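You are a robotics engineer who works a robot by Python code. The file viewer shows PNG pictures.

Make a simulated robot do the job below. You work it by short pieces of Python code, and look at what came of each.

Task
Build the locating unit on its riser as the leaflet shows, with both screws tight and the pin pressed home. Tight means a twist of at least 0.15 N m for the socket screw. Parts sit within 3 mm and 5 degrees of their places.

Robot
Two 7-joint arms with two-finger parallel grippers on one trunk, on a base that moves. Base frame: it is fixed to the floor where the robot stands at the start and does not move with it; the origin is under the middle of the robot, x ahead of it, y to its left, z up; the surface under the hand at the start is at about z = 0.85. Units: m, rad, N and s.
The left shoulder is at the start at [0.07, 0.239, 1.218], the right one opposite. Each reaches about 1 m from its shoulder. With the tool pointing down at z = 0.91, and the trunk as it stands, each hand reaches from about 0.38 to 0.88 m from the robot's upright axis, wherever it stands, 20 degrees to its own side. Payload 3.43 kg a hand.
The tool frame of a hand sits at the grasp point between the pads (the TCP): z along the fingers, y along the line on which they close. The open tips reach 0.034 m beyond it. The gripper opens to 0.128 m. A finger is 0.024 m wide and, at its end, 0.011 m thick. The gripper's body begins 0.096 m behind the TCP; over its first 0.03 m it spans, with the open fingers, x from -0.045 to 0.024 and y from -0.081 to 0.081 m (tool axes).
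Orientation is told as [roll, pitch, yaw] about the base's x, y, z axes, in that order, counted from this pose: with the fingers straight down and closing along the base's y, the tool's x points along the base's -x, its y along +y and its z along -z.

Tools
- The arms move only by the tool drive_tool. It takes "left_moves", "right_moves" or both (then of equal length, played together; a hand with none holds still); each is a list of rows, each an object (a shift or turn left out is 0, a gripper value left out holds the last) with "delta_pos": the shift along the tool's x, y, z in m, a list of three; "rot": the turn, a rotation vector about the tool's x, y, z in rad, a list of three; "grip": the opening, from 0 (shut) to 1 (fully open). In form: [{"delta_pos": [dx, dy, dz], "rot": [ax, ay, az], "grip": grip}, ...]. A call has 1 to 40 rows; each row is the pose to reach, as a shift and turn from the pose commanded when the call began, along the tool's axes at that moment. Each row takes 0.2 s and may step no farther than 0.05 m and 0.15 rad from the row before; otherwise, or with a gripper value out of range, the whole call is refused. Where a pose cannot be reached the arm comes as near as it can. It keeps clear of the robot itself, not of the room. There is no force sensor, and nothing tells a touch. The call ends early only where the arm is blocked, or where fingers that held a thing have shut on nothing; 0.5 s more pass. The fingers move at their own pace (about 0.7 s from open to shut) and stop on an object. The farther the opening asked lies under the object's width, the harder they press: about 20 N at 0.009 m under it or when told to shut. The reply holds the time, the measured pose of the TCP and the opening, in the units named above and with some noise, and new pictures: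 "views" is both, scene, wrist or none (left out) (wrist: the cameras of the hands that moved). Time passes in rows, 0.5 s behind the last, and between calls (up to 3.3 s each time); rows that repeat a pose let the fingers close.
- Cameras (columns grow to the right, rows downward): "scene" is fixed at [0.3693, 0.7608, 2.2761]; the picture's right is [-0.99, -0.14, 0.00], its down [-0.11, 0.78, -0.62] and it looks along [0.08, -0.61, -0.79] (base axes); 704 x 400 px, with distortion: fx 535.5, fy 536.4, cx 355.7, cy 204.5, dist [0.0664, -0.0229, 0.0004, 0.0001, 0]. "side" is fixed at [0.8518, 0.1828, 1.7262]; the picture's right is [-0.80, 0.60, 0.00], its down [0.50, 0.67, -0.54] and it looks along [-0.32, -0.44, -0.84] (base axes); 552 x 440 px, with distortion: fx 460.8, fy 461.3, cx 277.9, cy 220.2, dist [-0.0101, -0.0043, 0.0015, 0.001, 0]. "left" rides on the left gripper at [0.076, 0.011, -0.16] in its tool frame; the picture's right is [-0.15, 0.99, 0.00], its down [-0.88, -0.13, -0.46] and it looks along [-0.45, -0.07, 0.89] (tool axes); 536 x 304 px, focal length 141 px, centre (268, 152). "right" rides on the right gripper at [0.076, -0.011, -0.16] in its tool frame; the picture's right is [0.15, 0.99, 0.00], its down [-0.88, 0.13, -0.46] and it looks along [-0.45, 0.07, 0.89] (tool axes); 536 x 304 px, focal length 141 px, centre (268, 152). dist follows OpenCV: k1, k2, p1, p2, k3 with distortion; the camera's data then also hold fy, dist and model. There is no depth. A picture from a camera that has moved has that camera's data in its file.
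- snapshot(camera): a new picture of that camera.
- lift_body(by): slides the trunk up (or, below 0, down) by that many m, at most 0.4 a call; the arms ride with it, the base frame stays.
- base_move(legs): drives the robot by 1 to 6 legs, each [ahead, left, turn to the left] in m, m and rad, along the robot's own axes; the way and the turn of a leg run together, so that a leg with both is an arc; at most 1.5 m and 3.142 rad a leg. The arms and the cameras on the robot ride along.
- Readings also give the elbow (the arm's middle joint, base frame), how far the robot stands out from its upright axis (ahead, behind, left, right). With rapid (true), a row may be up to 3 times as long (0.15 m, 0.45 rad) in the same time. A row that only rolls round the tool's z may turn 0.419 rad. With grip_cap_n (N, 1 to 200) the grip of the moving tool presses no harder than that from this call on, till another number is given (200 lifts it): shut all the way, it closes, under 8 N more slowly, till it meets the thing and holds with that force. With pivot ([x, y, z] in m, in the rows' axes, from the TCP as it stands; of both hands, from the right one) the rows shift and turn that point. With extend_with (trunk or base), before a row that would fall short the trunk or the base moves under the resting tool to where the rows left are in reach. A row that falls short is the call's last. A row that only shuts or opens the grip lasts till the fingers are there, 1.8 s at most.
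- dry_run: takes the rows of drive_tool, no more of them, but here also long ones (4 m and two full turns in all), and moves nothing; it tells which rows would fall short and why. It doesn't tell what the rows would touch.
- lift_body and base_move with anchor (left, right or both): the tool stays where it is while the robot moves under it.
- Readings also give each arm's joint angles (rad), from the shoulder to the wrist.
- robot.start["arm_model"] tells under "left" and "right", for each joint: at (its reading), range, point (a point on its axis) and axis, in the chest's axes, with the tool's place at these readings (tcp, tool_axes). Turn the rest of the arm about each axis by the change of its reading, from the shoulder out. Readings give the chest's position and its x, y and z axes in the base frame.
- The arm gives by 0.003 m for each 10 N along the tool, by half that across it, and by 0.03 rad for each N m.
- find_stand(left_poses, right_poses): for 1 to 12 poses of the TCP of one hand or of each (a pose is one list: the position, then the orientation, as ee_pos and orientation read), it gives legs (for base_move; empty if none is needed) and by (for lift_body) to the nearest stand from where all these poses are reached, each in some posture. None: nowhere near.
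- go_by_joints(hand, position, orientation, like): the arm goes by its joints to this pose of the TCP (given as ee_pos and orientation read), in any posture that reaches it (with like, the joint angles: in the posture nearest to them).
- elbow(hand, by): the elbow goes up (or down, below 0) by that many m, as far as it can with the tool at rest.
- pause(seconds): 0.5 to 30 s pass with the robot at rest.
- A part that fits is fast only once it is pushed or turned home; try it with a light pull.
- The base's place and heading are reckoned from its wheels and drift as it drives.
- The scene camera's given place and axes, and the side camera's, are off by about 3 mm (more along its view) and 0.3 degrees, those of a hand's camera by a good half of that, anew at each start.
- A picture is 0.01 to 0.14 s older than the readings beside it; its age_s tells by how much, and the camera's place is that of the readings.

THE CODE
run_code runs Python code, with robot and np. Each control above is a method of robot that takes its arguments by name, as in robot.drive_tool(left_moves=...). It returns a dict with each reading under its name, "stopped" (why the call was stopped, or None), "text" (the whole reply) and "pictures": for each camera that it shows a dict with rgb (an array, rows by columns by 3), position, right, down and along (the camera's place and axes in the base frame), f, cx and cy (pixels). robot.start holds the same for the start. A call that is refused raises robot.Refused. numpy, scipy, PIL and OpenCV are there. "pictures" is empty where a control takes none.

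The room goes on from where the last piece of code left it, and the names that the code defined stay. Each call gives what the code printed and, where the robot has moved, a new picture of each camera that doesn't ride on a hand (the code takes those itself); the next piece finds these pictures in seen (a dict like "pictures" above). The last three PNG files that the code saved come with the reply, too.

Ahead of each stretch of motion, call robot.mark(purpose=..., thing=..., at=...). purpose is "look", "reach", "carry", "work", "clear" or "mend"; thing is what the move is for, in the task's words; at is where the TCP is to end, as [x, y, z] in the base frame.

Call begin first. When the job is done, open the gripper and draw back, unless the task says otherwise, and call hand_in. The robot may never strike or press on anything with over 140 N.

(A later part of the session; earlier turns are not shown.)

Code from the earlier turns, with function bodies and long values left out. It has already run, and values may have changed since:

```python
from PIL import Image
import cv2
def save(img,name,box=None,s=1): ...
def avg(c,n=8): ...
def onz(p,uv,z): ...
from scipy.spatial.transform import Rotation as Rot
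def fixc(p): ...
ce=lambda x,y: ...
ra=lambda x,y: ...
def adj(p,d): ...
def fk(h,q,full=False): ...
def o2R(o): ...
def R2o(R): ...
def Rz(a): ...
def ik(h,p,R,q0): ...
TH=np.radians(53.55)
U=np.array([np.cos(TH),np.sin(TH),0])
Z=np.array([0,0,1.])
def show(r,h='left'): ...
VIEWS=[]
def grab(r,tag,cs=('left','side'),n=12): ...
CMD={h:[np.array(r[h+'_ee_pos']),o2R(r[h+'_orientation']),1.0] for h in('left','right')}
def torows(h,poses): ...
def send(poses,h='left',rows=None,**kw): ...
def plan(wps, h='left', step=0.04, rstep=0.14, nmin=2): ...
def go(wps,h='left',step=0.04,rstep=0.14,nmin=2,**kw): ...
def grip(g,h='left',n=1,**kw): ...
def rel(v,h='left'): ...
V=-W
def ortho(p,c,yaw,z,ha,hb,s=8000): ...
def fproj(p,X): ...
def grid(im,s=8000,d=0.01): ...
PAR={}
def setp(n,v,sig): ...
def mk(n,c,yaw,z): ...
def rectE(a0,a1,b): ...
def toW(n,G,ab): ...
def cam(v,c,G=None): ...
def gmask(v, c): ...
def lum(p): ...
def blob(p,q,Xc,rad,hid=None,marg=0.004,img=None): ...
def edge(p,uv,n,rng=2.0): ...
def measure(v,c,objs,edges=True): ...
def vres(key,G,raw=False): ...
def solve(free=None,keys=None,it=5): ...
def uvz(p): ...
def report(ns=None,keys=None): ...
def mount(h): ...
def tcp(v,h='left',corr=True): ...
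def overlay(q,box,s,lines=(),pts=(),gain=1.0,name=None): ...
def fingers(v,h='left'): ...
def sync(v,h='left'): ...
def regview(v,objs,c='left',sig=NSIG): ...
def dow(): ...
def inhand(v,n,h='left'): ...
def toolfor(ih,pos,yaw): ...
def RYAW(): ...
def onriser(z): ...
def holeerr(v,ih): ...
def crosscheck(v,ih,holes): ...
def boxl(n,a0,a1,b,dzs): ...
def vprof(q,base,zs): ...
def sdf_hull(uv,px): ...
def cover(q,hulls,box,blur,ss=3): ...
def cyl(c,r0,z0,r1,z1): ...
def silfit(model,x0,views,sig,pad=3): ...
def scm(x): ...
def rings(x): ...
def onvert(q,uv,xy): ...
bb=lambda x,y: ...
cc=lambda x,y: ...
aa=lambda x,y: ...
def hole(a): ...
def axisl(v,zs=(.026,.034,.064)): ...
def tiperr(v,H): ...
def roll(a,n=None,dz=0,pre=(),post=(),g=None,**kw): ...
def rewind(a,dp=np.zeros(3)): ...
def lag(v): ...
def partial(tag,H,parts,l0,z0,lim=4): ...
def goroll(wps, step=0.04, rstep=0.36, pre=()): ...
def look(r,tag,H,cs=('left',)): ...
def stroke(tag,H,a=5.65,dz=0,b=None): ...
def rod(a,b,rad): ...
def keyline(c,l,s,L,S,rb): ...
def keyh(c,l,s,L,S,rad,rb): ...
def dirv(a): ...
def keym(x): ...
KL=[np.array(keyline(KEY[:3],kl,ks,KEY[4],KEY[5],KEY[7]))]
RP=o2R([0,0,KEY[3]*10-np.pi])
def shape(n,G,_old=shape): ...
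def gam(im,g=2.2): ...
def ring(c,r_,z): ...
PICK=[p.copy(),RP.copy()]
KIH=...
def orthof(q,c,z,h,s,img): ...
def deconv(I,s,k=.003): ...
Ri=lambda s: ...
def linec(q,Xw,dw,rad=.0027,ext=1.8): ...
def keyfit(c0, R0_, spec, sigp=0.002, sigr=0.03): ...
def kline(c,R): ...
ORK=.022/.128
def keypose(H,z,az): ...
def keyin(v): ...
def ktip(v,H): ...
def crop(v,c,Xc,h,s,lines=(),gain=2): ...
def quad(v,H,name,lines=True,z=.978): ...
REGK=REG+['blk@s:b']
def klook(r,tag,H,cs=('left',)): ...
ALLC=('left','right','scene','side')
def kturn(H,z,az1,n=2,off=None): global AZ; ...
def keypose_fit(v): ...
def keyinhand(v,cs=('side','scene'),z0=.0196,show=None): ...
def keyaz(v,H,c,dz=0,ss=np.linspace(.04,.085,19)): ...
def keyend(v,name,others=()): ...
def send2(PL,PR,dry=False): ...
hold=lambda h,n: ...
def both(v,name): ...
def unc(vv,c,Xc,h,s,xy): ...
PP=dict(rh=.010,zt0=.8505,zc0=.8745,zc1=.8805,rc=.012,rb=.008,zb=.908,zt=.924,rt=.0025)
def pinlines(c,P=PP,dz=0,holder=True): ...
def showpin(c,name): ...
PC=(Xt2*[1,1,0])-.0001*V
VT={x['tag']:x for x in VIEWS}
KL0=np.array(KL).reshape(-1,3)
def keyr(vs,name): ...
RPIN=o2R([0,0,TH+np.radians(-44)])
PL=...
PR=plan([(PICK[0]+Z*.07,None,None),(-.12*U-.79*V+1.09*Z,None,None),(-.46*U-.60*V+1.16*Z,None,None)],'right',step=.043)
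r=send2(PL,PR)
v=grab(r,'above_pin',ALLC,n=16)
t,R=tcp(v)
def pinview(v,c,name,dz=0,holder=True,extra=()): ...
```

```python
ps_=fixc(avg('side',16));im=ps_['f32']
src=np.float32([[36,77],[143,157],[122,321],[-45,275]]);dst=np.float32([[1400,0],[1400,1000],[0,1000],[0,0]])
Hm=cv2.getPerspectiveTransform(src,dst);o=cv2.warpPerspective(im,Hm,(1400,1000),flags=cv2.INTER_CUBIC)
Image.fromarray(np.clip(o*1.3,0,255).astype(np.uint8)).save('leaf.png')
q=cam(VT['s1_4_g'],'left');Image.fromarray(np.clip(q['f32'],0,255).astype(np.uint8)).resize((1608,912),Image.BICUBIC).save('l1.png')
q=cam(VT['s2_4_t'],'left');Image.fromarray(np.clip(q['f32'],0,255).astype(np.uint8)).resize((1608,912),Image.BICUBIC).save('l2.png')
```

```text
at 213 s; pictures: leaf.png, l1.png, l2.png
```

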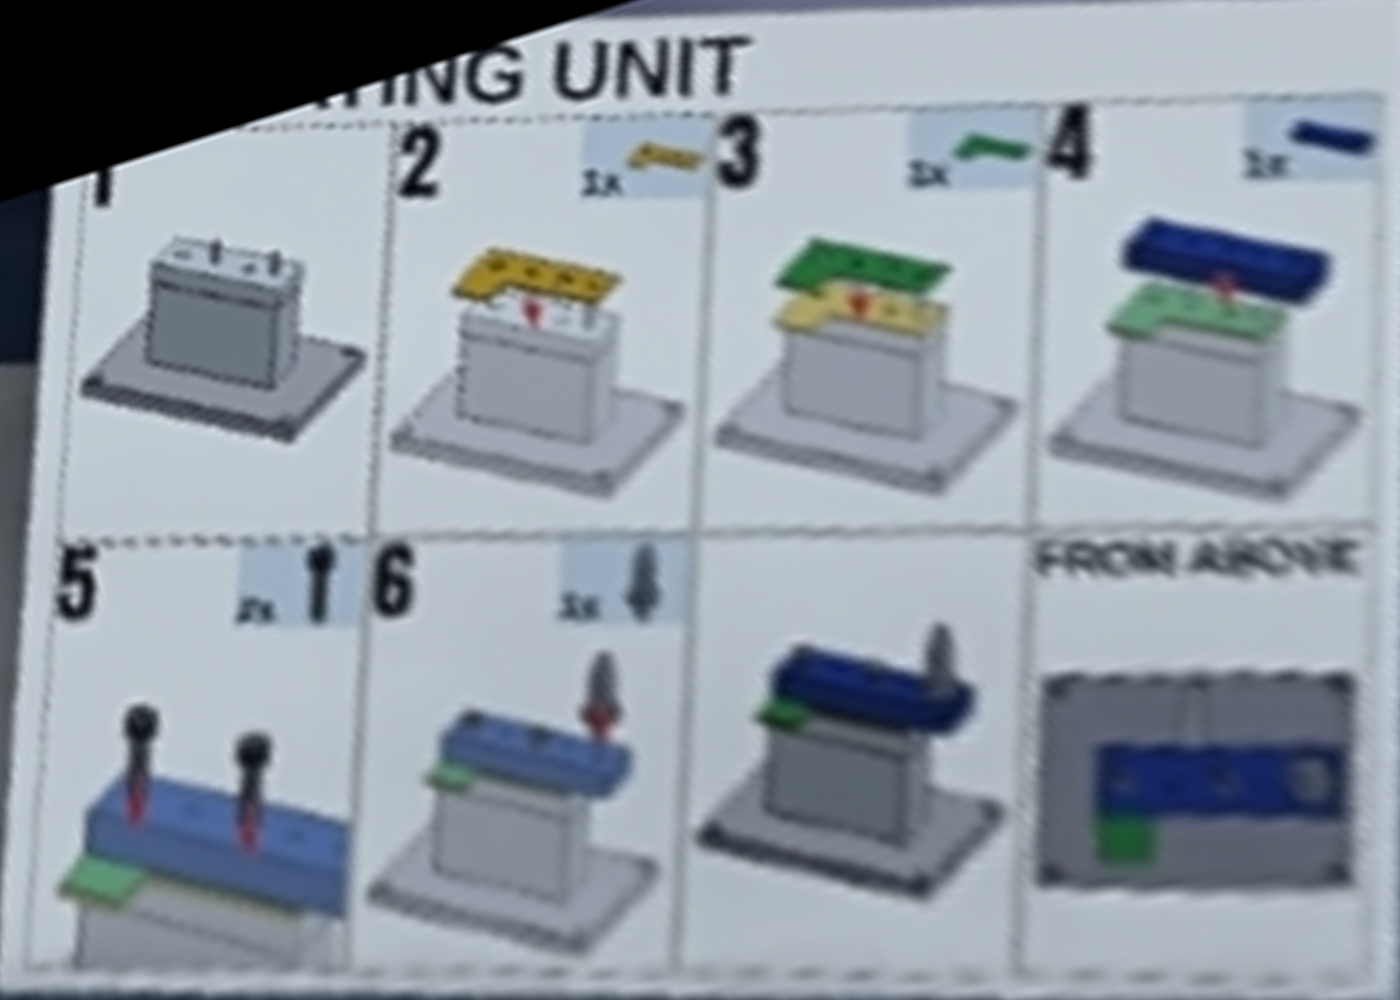

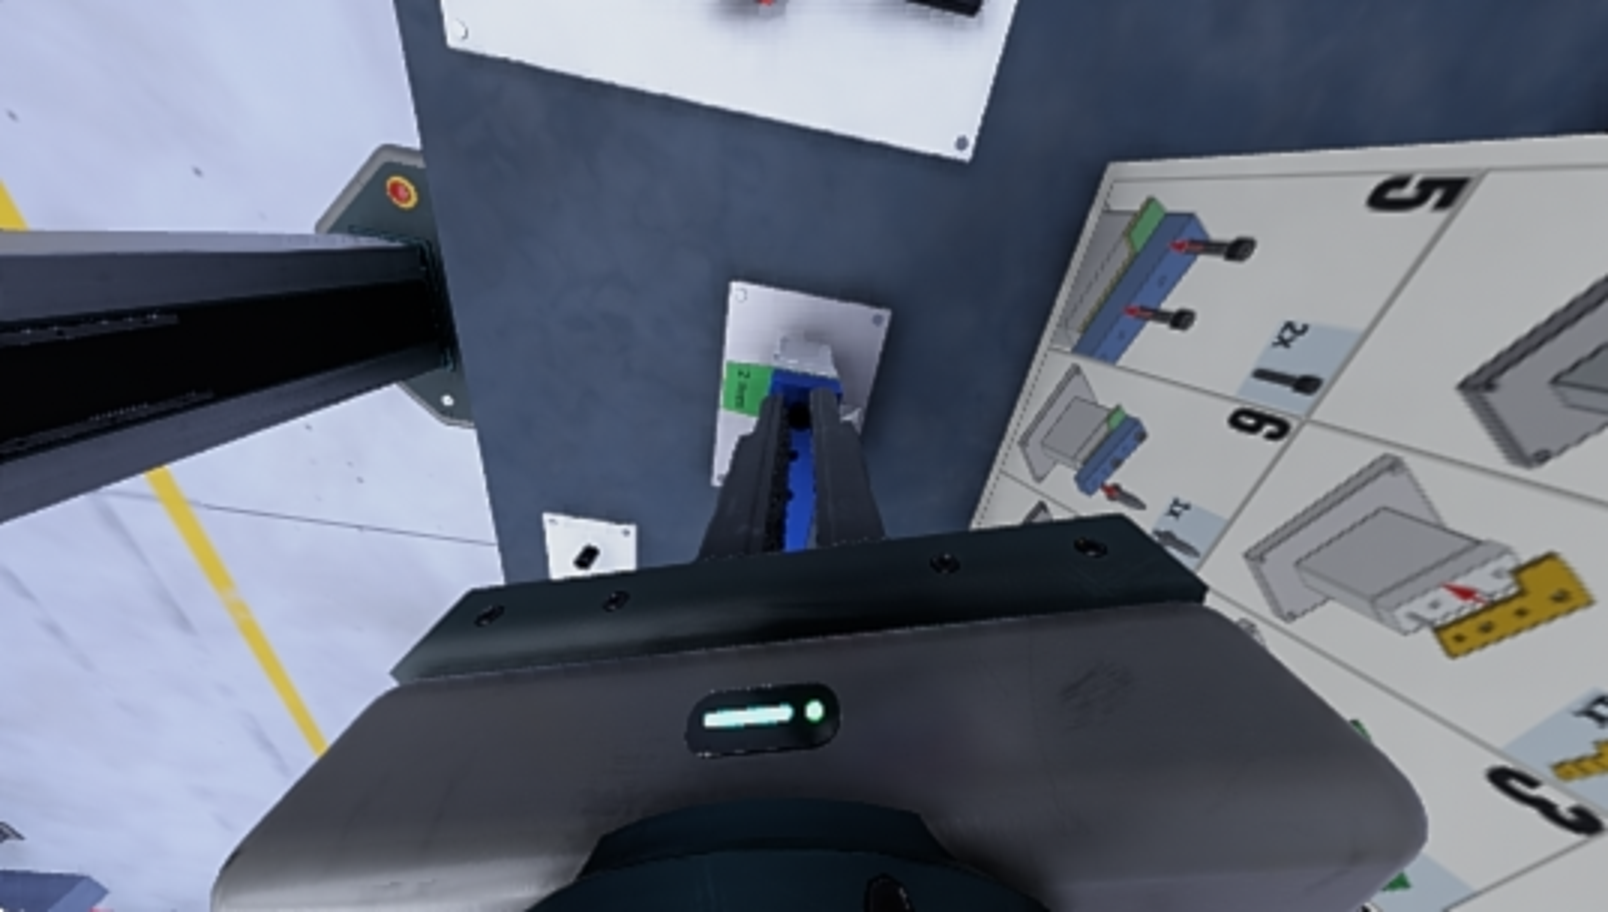

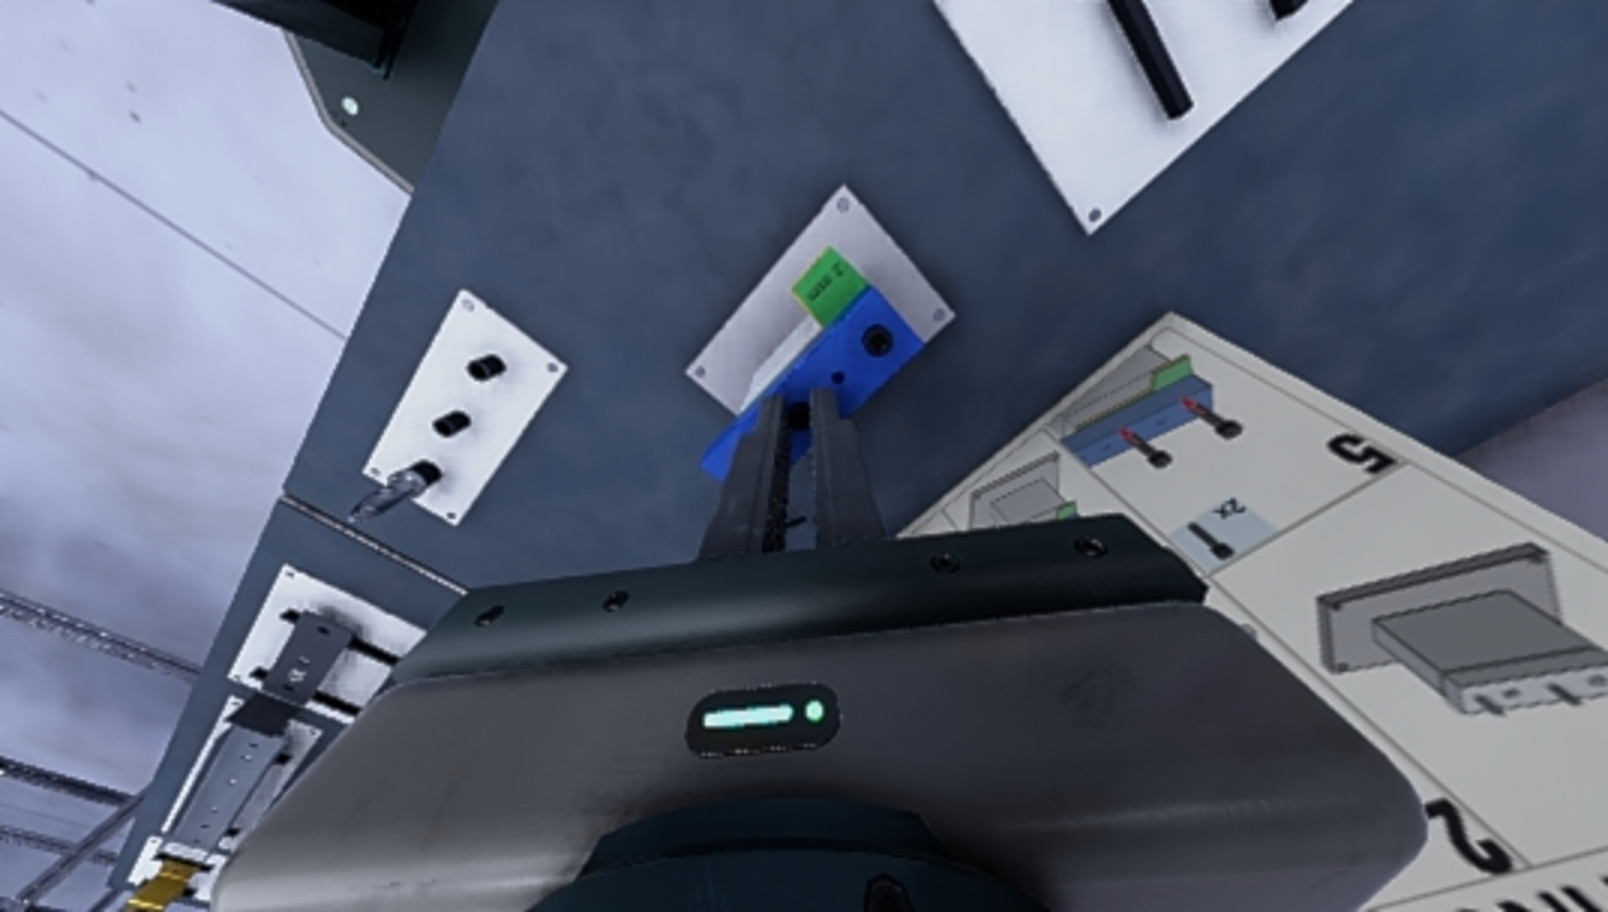

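```python
sync(v)
r=go([(PC+Z*.914,RPIN,.026/.128)],step=.022)
v=grab(r,'at_pin',ALLC,n=16);regview(v,['stray','rbase'])
t,R=tcp(v);print(uvz(t),'pin in tool',(PC+Z*.885-t)@R*1e3,Rot.from_matrix(R@RPIN.T).as_rotvec()*1e3)
pinview(v,PC,'p.png')
```

```text
sync [ 0.36 -0.81 -0.54] [-4.3 -2.5 -2.7]
t 214.0 stop None pos [0.3534, -0.4631, 0.9146] err(u,w,z)mm [-0.9  0.5  0.6] rot mrad [ 1.3 -1.8  6.3] grip 0.0253 q7 -0.651
[-162.56 -558.83  914.64] pin in tool [-0.6237  0.5544 29.6425] [ 2.4138 -1.6384  7.294 ]
at 214 s; pictures: scene, side, p.png
```

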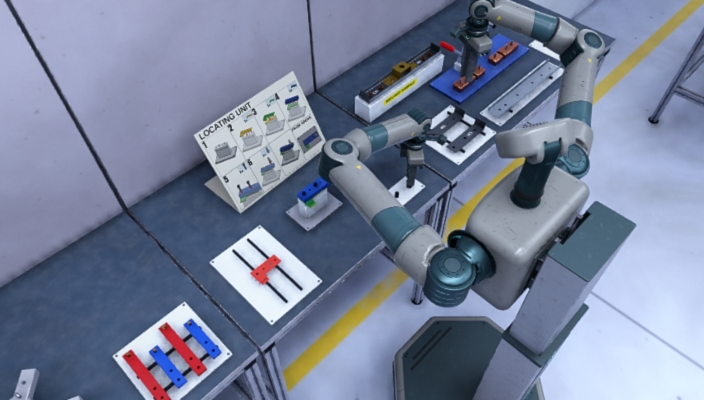

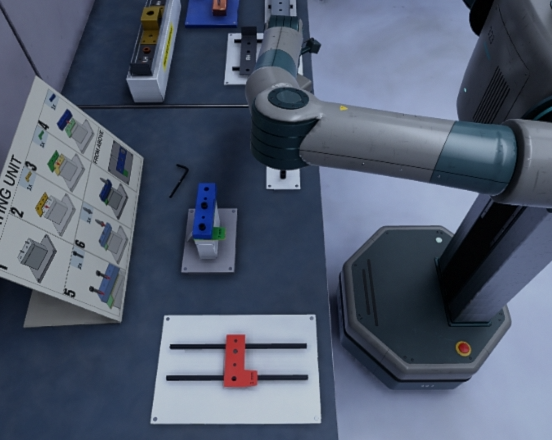

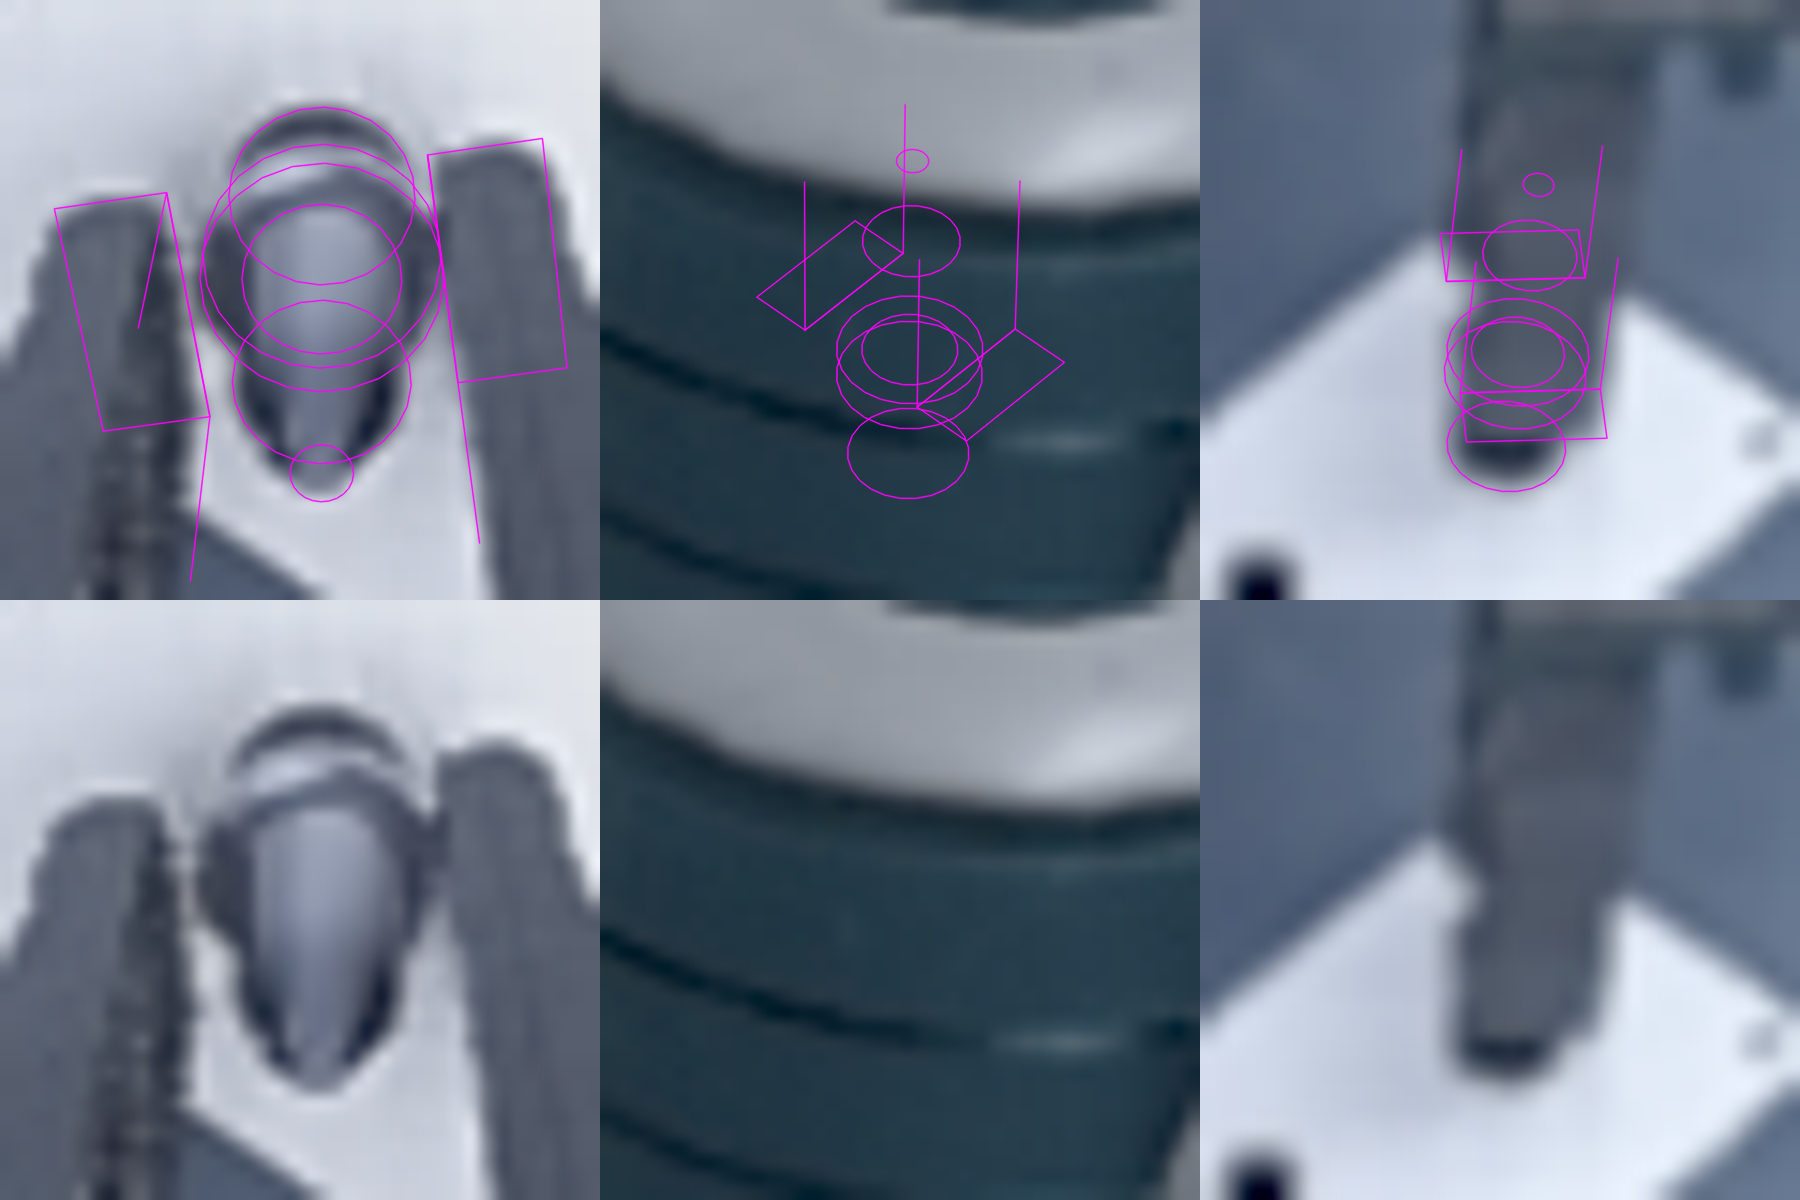

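```python
pc=PC+.0004*U
r=send([(pc+Z*.914,RPIN,.019/.128),(pc+Z*.9132,RPIN,.019/.128),(pc+Z*.9118,RPIN,.019/.128),(pc+Z*.9118,RPIN,0.)])
v=grab(r,'grip_pin',ALLC,n=16);regview(v,['stray','rbase'])
t,R=tcp(v);print(uvz(t),'pin in tool',(PC+Z*.885-t)@R*1e3,Rot.from_matrix(R@RPIN.T).as_rotvec()*1e3)
pinview(v,PC,'p.png')
```

```text
t 215.5 stop None pos [0.3536, -0.4631, 0.9131] err(u,w,z)mm [-1.2  0.7  1.3] rot mrad [ 1.3 -1.8  8.3] grip 0.0148 q7 -0.651
[-162.54 -558.8   913.52] pin in tool [-0.6147  0.5043 28.5204] [ 2.7548 -2.166   8.4623]
at 216 s; pictures: scene, side, p.png
```

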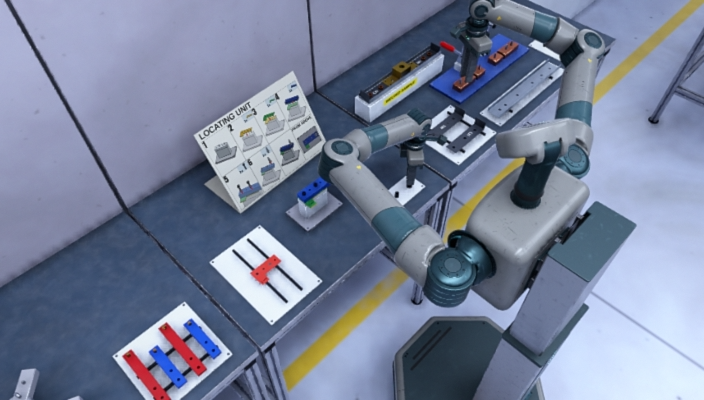

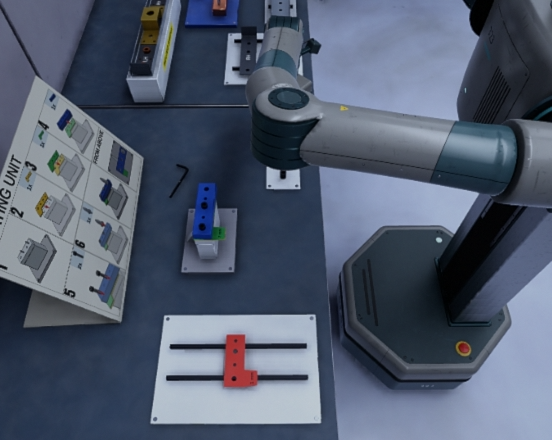

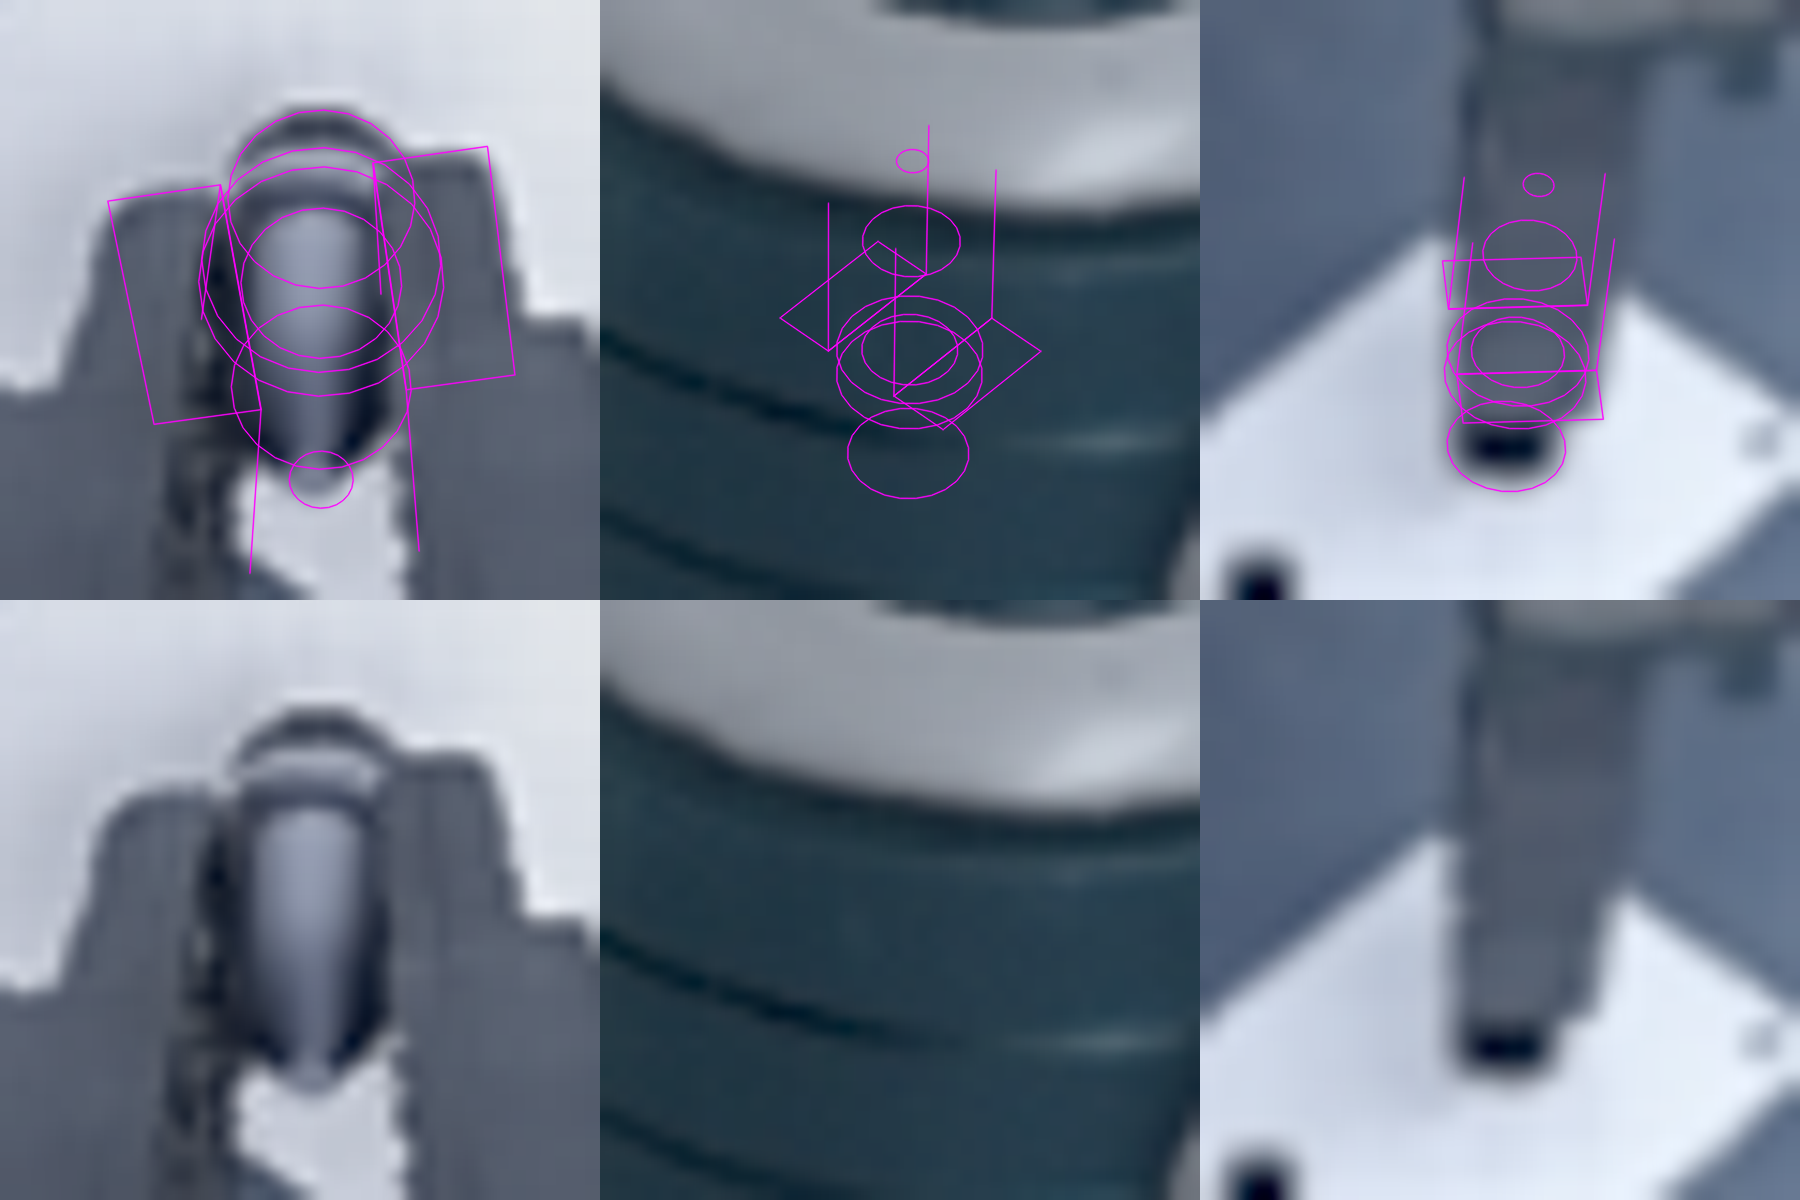

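```python
HP=np.array(toW('blk@s',PAR,[-.0689,0])).reshape(-1,3)[0];print(uvz(HP))
rows=[];ims=[]
for vv in VIEWS[19:]:
    if 'left' not in vv or 'n_'+vv['tag']+'left' not in PAR: continue
    q=cam(vv,'left')
    if (HP-q['position'])@q['along']<.05: continue
    try: b=blob(vv['left'],q,HP,.0047,hid=gmask(vv,'left'))
    except Exception as e: b=None
    if b is None: continue
    p=onz(q,b[0],HP[2]);p=np.array(p).reshape(-1,3)[0];d=q['position']-HP
    rows.append(np.r_[uvz(p-HP)[:2],b[1]*2e3,d@U/d[2],d@V/d[2]]);print(vv['tag'],np.round(rows[-1],2))
    ims.append(crop(vv,'left',HP,8,14,[ring(HP*[1,1,0],.005,HP[2])]))
A=np.array(rows);print(A.mean(0),A.std(0))
ims=ims[:40];ims+=[np.zeros_like(ims[0])]*(-len(ims)%8)
Image.fromarray(np.vstack([np.hstack(ims[i:i+8]) for i in range(0,len(ims),8)])).save('h.png')
```

```text
[  80.32 -719.65  963.2 ]
blk_rel [-1.07 -0.71  9.26  0.56 -0.06]
above_s1 [-0.49 -0.93 10.25 -1.09  0.66]
above_s2 [ 0.37 -0.54 10.23 -1.58  0.68]
s2_5_t [-0.4  -0.1   9.22  0.26  0.39]
wait [-0.02  0.01  9.63  0.44  0.28]
r_high [-0.27  0.16  9.35  0.45  0.28]
above_key [-0.22  0.07  9.47  0.45  0.28]
key_up [-0.14  0.21  9.22  0.44  0.28]
key_offer [-0.11  0.25  9.42  0.44  0.28]
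k1_t1 [-0.86 -0.18  8.96  0.26  0.28]
k1_ta [-0.86 -0.19  8.96  0.26  0.28]
k1_u0 [-0.38  0.49  9.55  0.3   0.3 ]
k1_ua [-0.39  0.49  9.55  0.3   0.3 ]
k1_tight [-0.28  0.45  9.67  0.31  0.3 ]
key_over [-0.25  0.13  9.65  0.45  0.28]
key_down [-0.27  0.19  9.67  0.45  0.28]
[-0.3525 -0.0125  9.5044  0.1685  0.3168] [0.3388 0.4038 0.3557 0.5812 0.1604]
at 216 s; pictures: h.png
```

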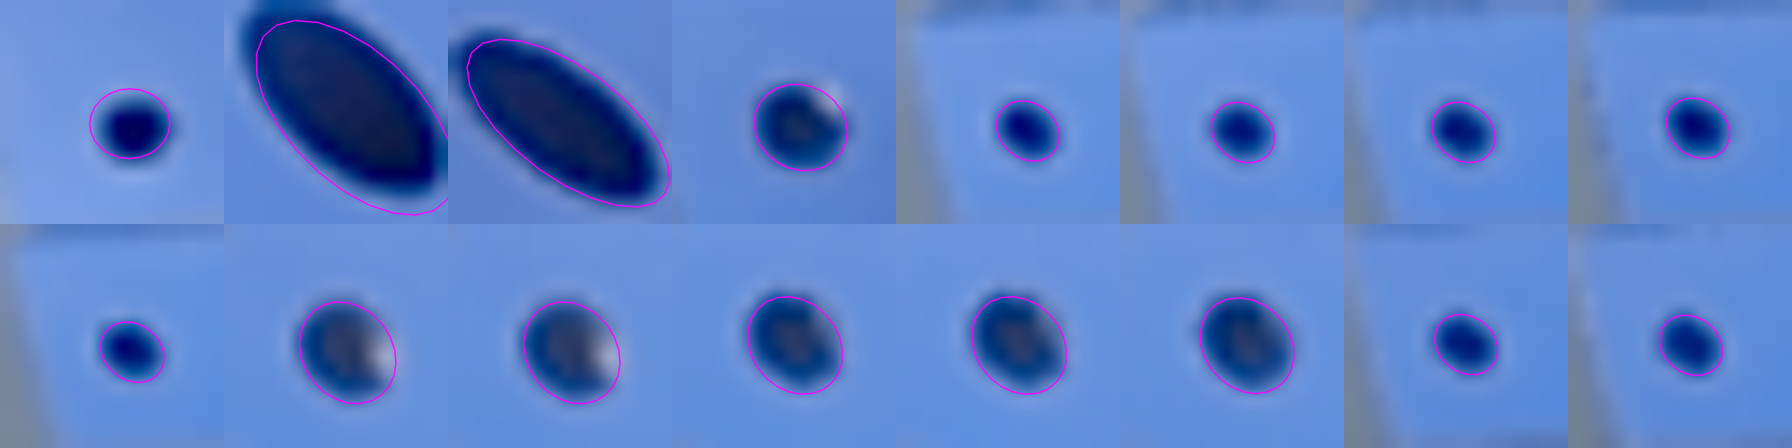

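```python
H3=(HP-.0002*U)*[1,1,0]
PT=np.array([-.0006,0,.0425])   # underside of the collar in the tool frame
def pinpose(z,off=0): return H3+off+Z*z-RPIN@PT
robot.mark(purpose='carry',thing='pin',at=[float(x) for x in pinpose(.9632)])
p0=CMD['left'][0];hv=pinpose(.9632+.026);d=(hv-p0)*[1,1,0]
P=plan([(p0+Z*.012,None,0.),(p0+Z*.032,None,0.),(p0+.12*d+Z*.085,None,0.),(p0+.7*d+Z*.148,None,0.),(hv-.04*d+Z*.018,None,0.),(hv,RPIN,0.)],step=.036)
for p,R,g in P: print(uvz(p))
r=send(P)
v=grab(r,'pin_hover',ALLC,n=16);regview(v,REGK)
def pinstate(v,name='p.png',sh=.017):
    t,R=tcp(v);c=t+R@PT;tip=t+R@(PT+[0,0,sh])
    print('collar',uvz(c-H3),'tip',uvz(tip-H3),'cmd collar',uvz(CMD['left'][0]+CMD['left'][1]@PT-H3),'rot',np.round(Rot.from_matrix(R@RPIN.T).as_rotvec()*1e3,1),'w',v['r']['left_grip_width'])
    pinview(v,c*[1,1,0],name,dz=c[2]-.871,holder=False,extra=[ring(tip*[1,1,0],.005,tip[2]),ring(H3,.005,.9632)])
    return c
c=pinstate(v)
```

```text
[-161.24 -558.86  921.11]
[-160.85 -559.12  949.05]
[-145.19 -569.55  982.2 ]
[-123.56 -583.94 1004.68]
[ -98.56 -600.59 1023.15]
[ -69.78 -619.74 1039.36]
[ -39.05 -640.19 1051.75]
[  -8.17 -660.75 1058.78]
[  22.36 -681.08 1059.27]
[  54.66 -702.58 1054.74]
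[  73.59 -715.18 1045.98]
[  79.69 -719.24 1031.7 ]
t 218.4 stop None pos [0.6255, -0.3617, 1.0326] err(u,w,z)mm [ 1.  -1.2  0.9] rot mrad [3.4 3.6 6.3] grip 0.0148 q7 -1.218
collar [  0.1    0.83 989.42] tip [  0.15   0.89 972.42] cmd collar [  0.    0.  989.2] rot [4.5 1.  7. ] w 0.0148
at 218 s; pictures: scene, side, p.png
```

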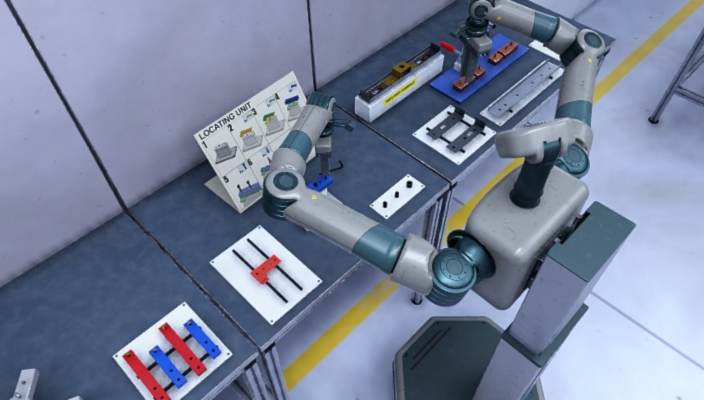

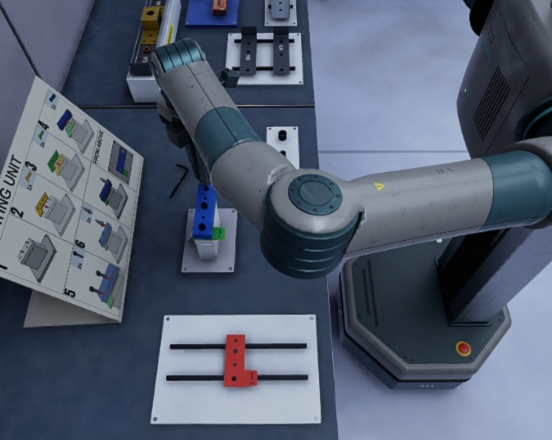

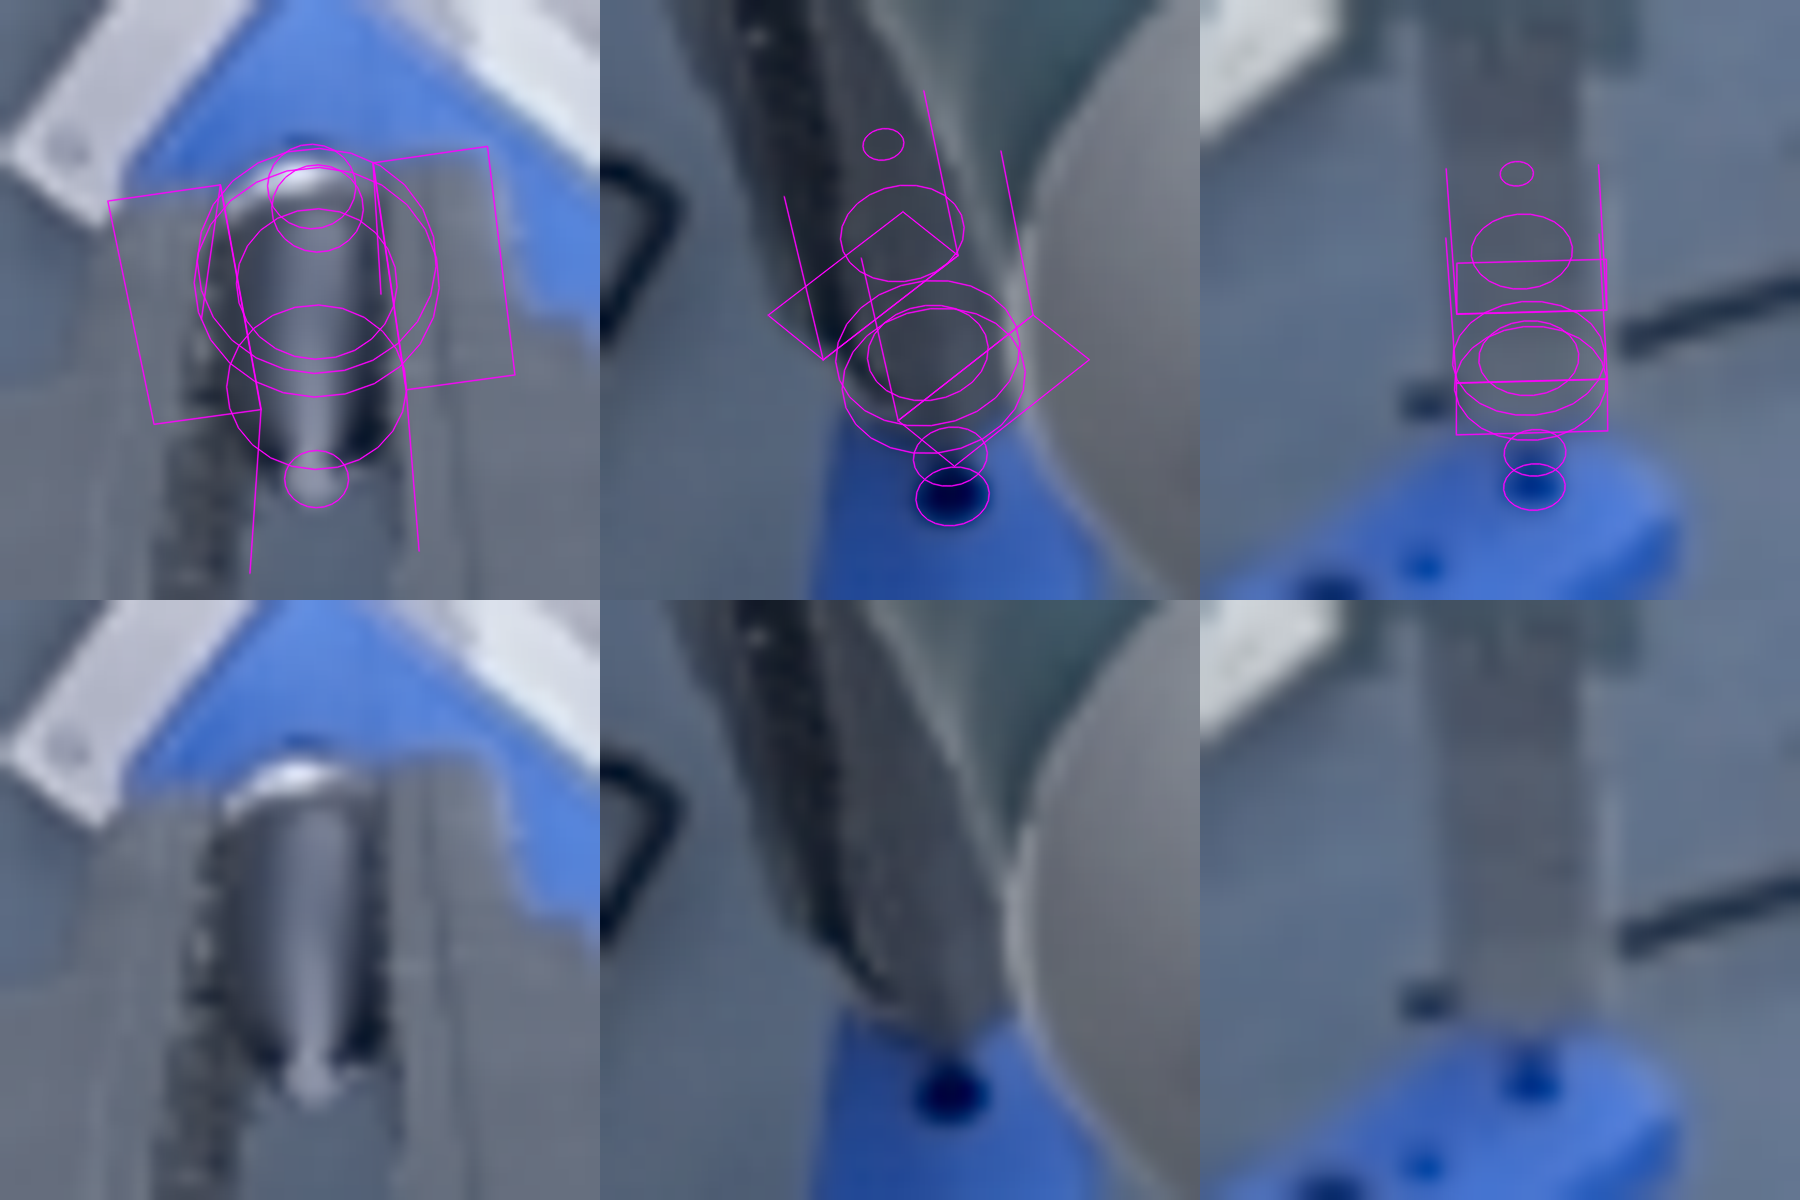

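```python
sync(v);RPIN0=RPIN.copy();RPIN=Rz(.007)@RPIN0
r=send([(pinpose(.9632+.022),RPIN,0.),(pinpose(.9632+.018),RPIN,0.)])
v=grab(r,'pin_mouth',ALLC,n=16);regview(v,REGK);c=pinstate(v)
```

```text
sync [-0.03  0.68  0.22] [4.5 1.  7. ]
t 219.3 stop None pos [0.6266, -0.3631, 1.0222] err(u,w,z)mm [ 0.5  0.5 -1.5] rot mrad [ 3.4  3.6 -0.7] grip 0.0148 q7 -1.216
collar [  0.56   0.05 980.52] tip [  0.59   0.11 963.52] cmd collar [  0.    0.  981.2] rot [3.8 2.  0.1] w 0.0148
at 219 s; pictures: scene, side, p.png
```

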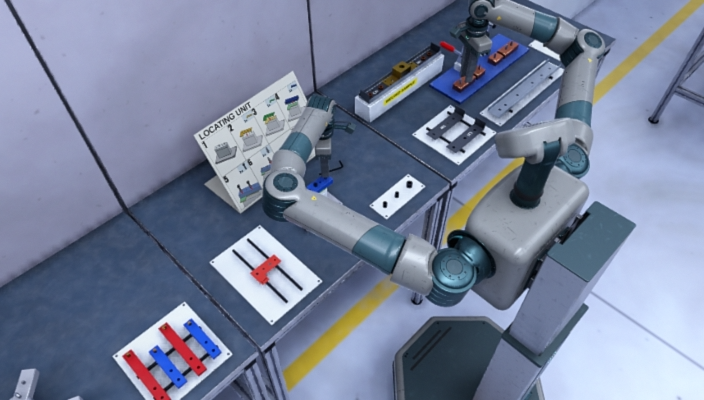

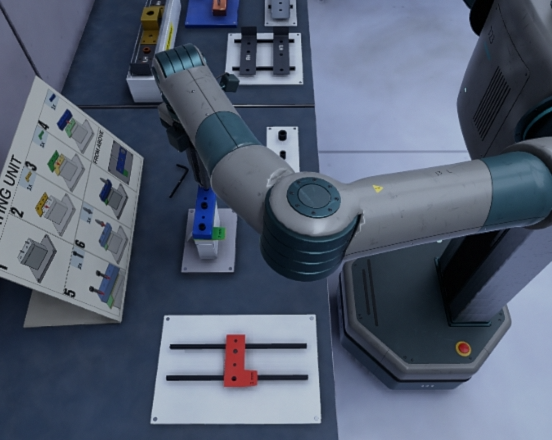

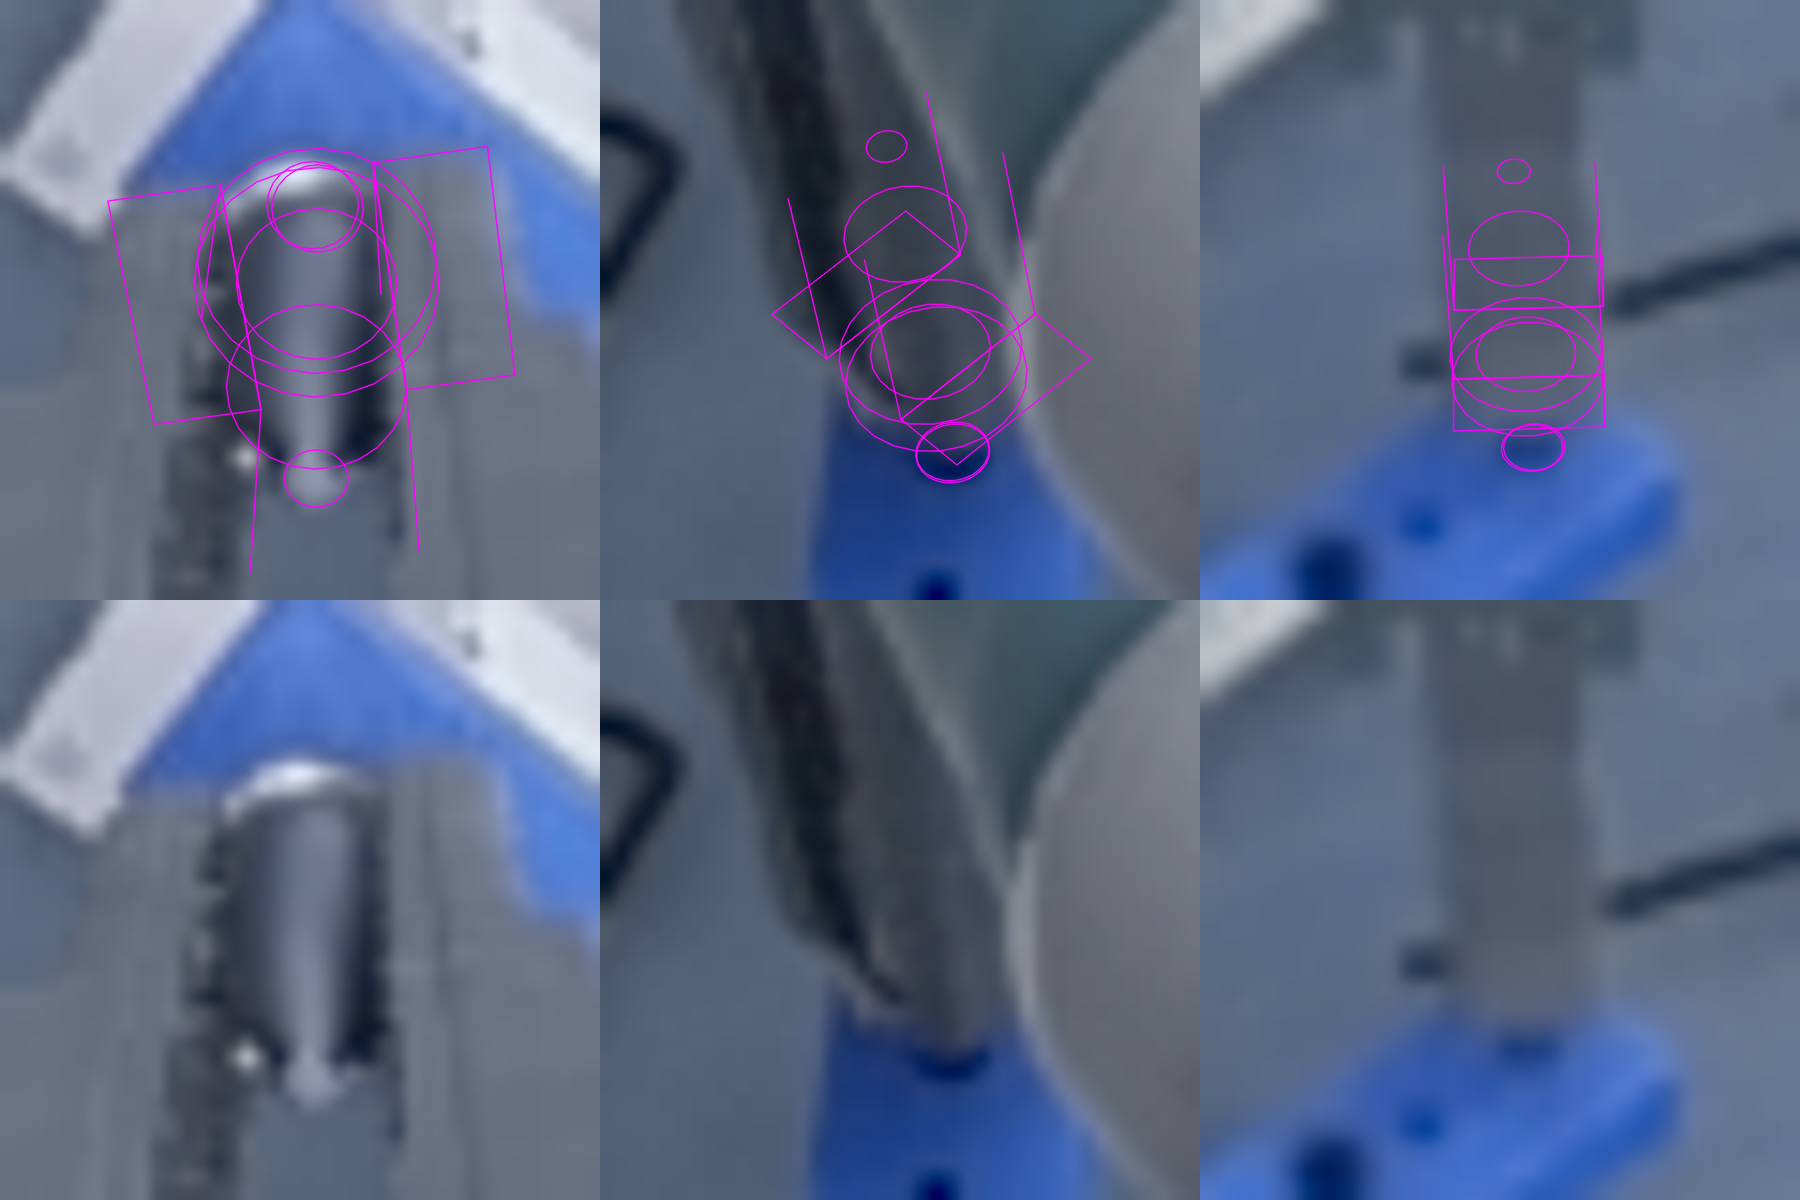

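```python
PO=-.0004*U
r=send([(pinpose(.9632+z,PO),RPIN,0.) for z in(.015,.012,.010,.008)])
v=grab(r,'pin_in',ALLC,n=16);regview(v,REGK);c=pinstate(v,sh=.012)
```

```text
t 220.5 stop None pos [0.6257, -0.3625, 1.0148] err(u,w,z)mm [ 0.9 -0.6  1.1] rot mrad [ 1.7 -3.8  0.3] grip 0.0148 q7 -1.211
collar [  0.05   0.25 972.15] tip [  0.08   0.24 960.15] cmd collar [ -0.4   0.  971.2] rot [ 1.2 -2.2  0.5] w 0.0148
at 221 s; pictures: scene, side, p.png
```

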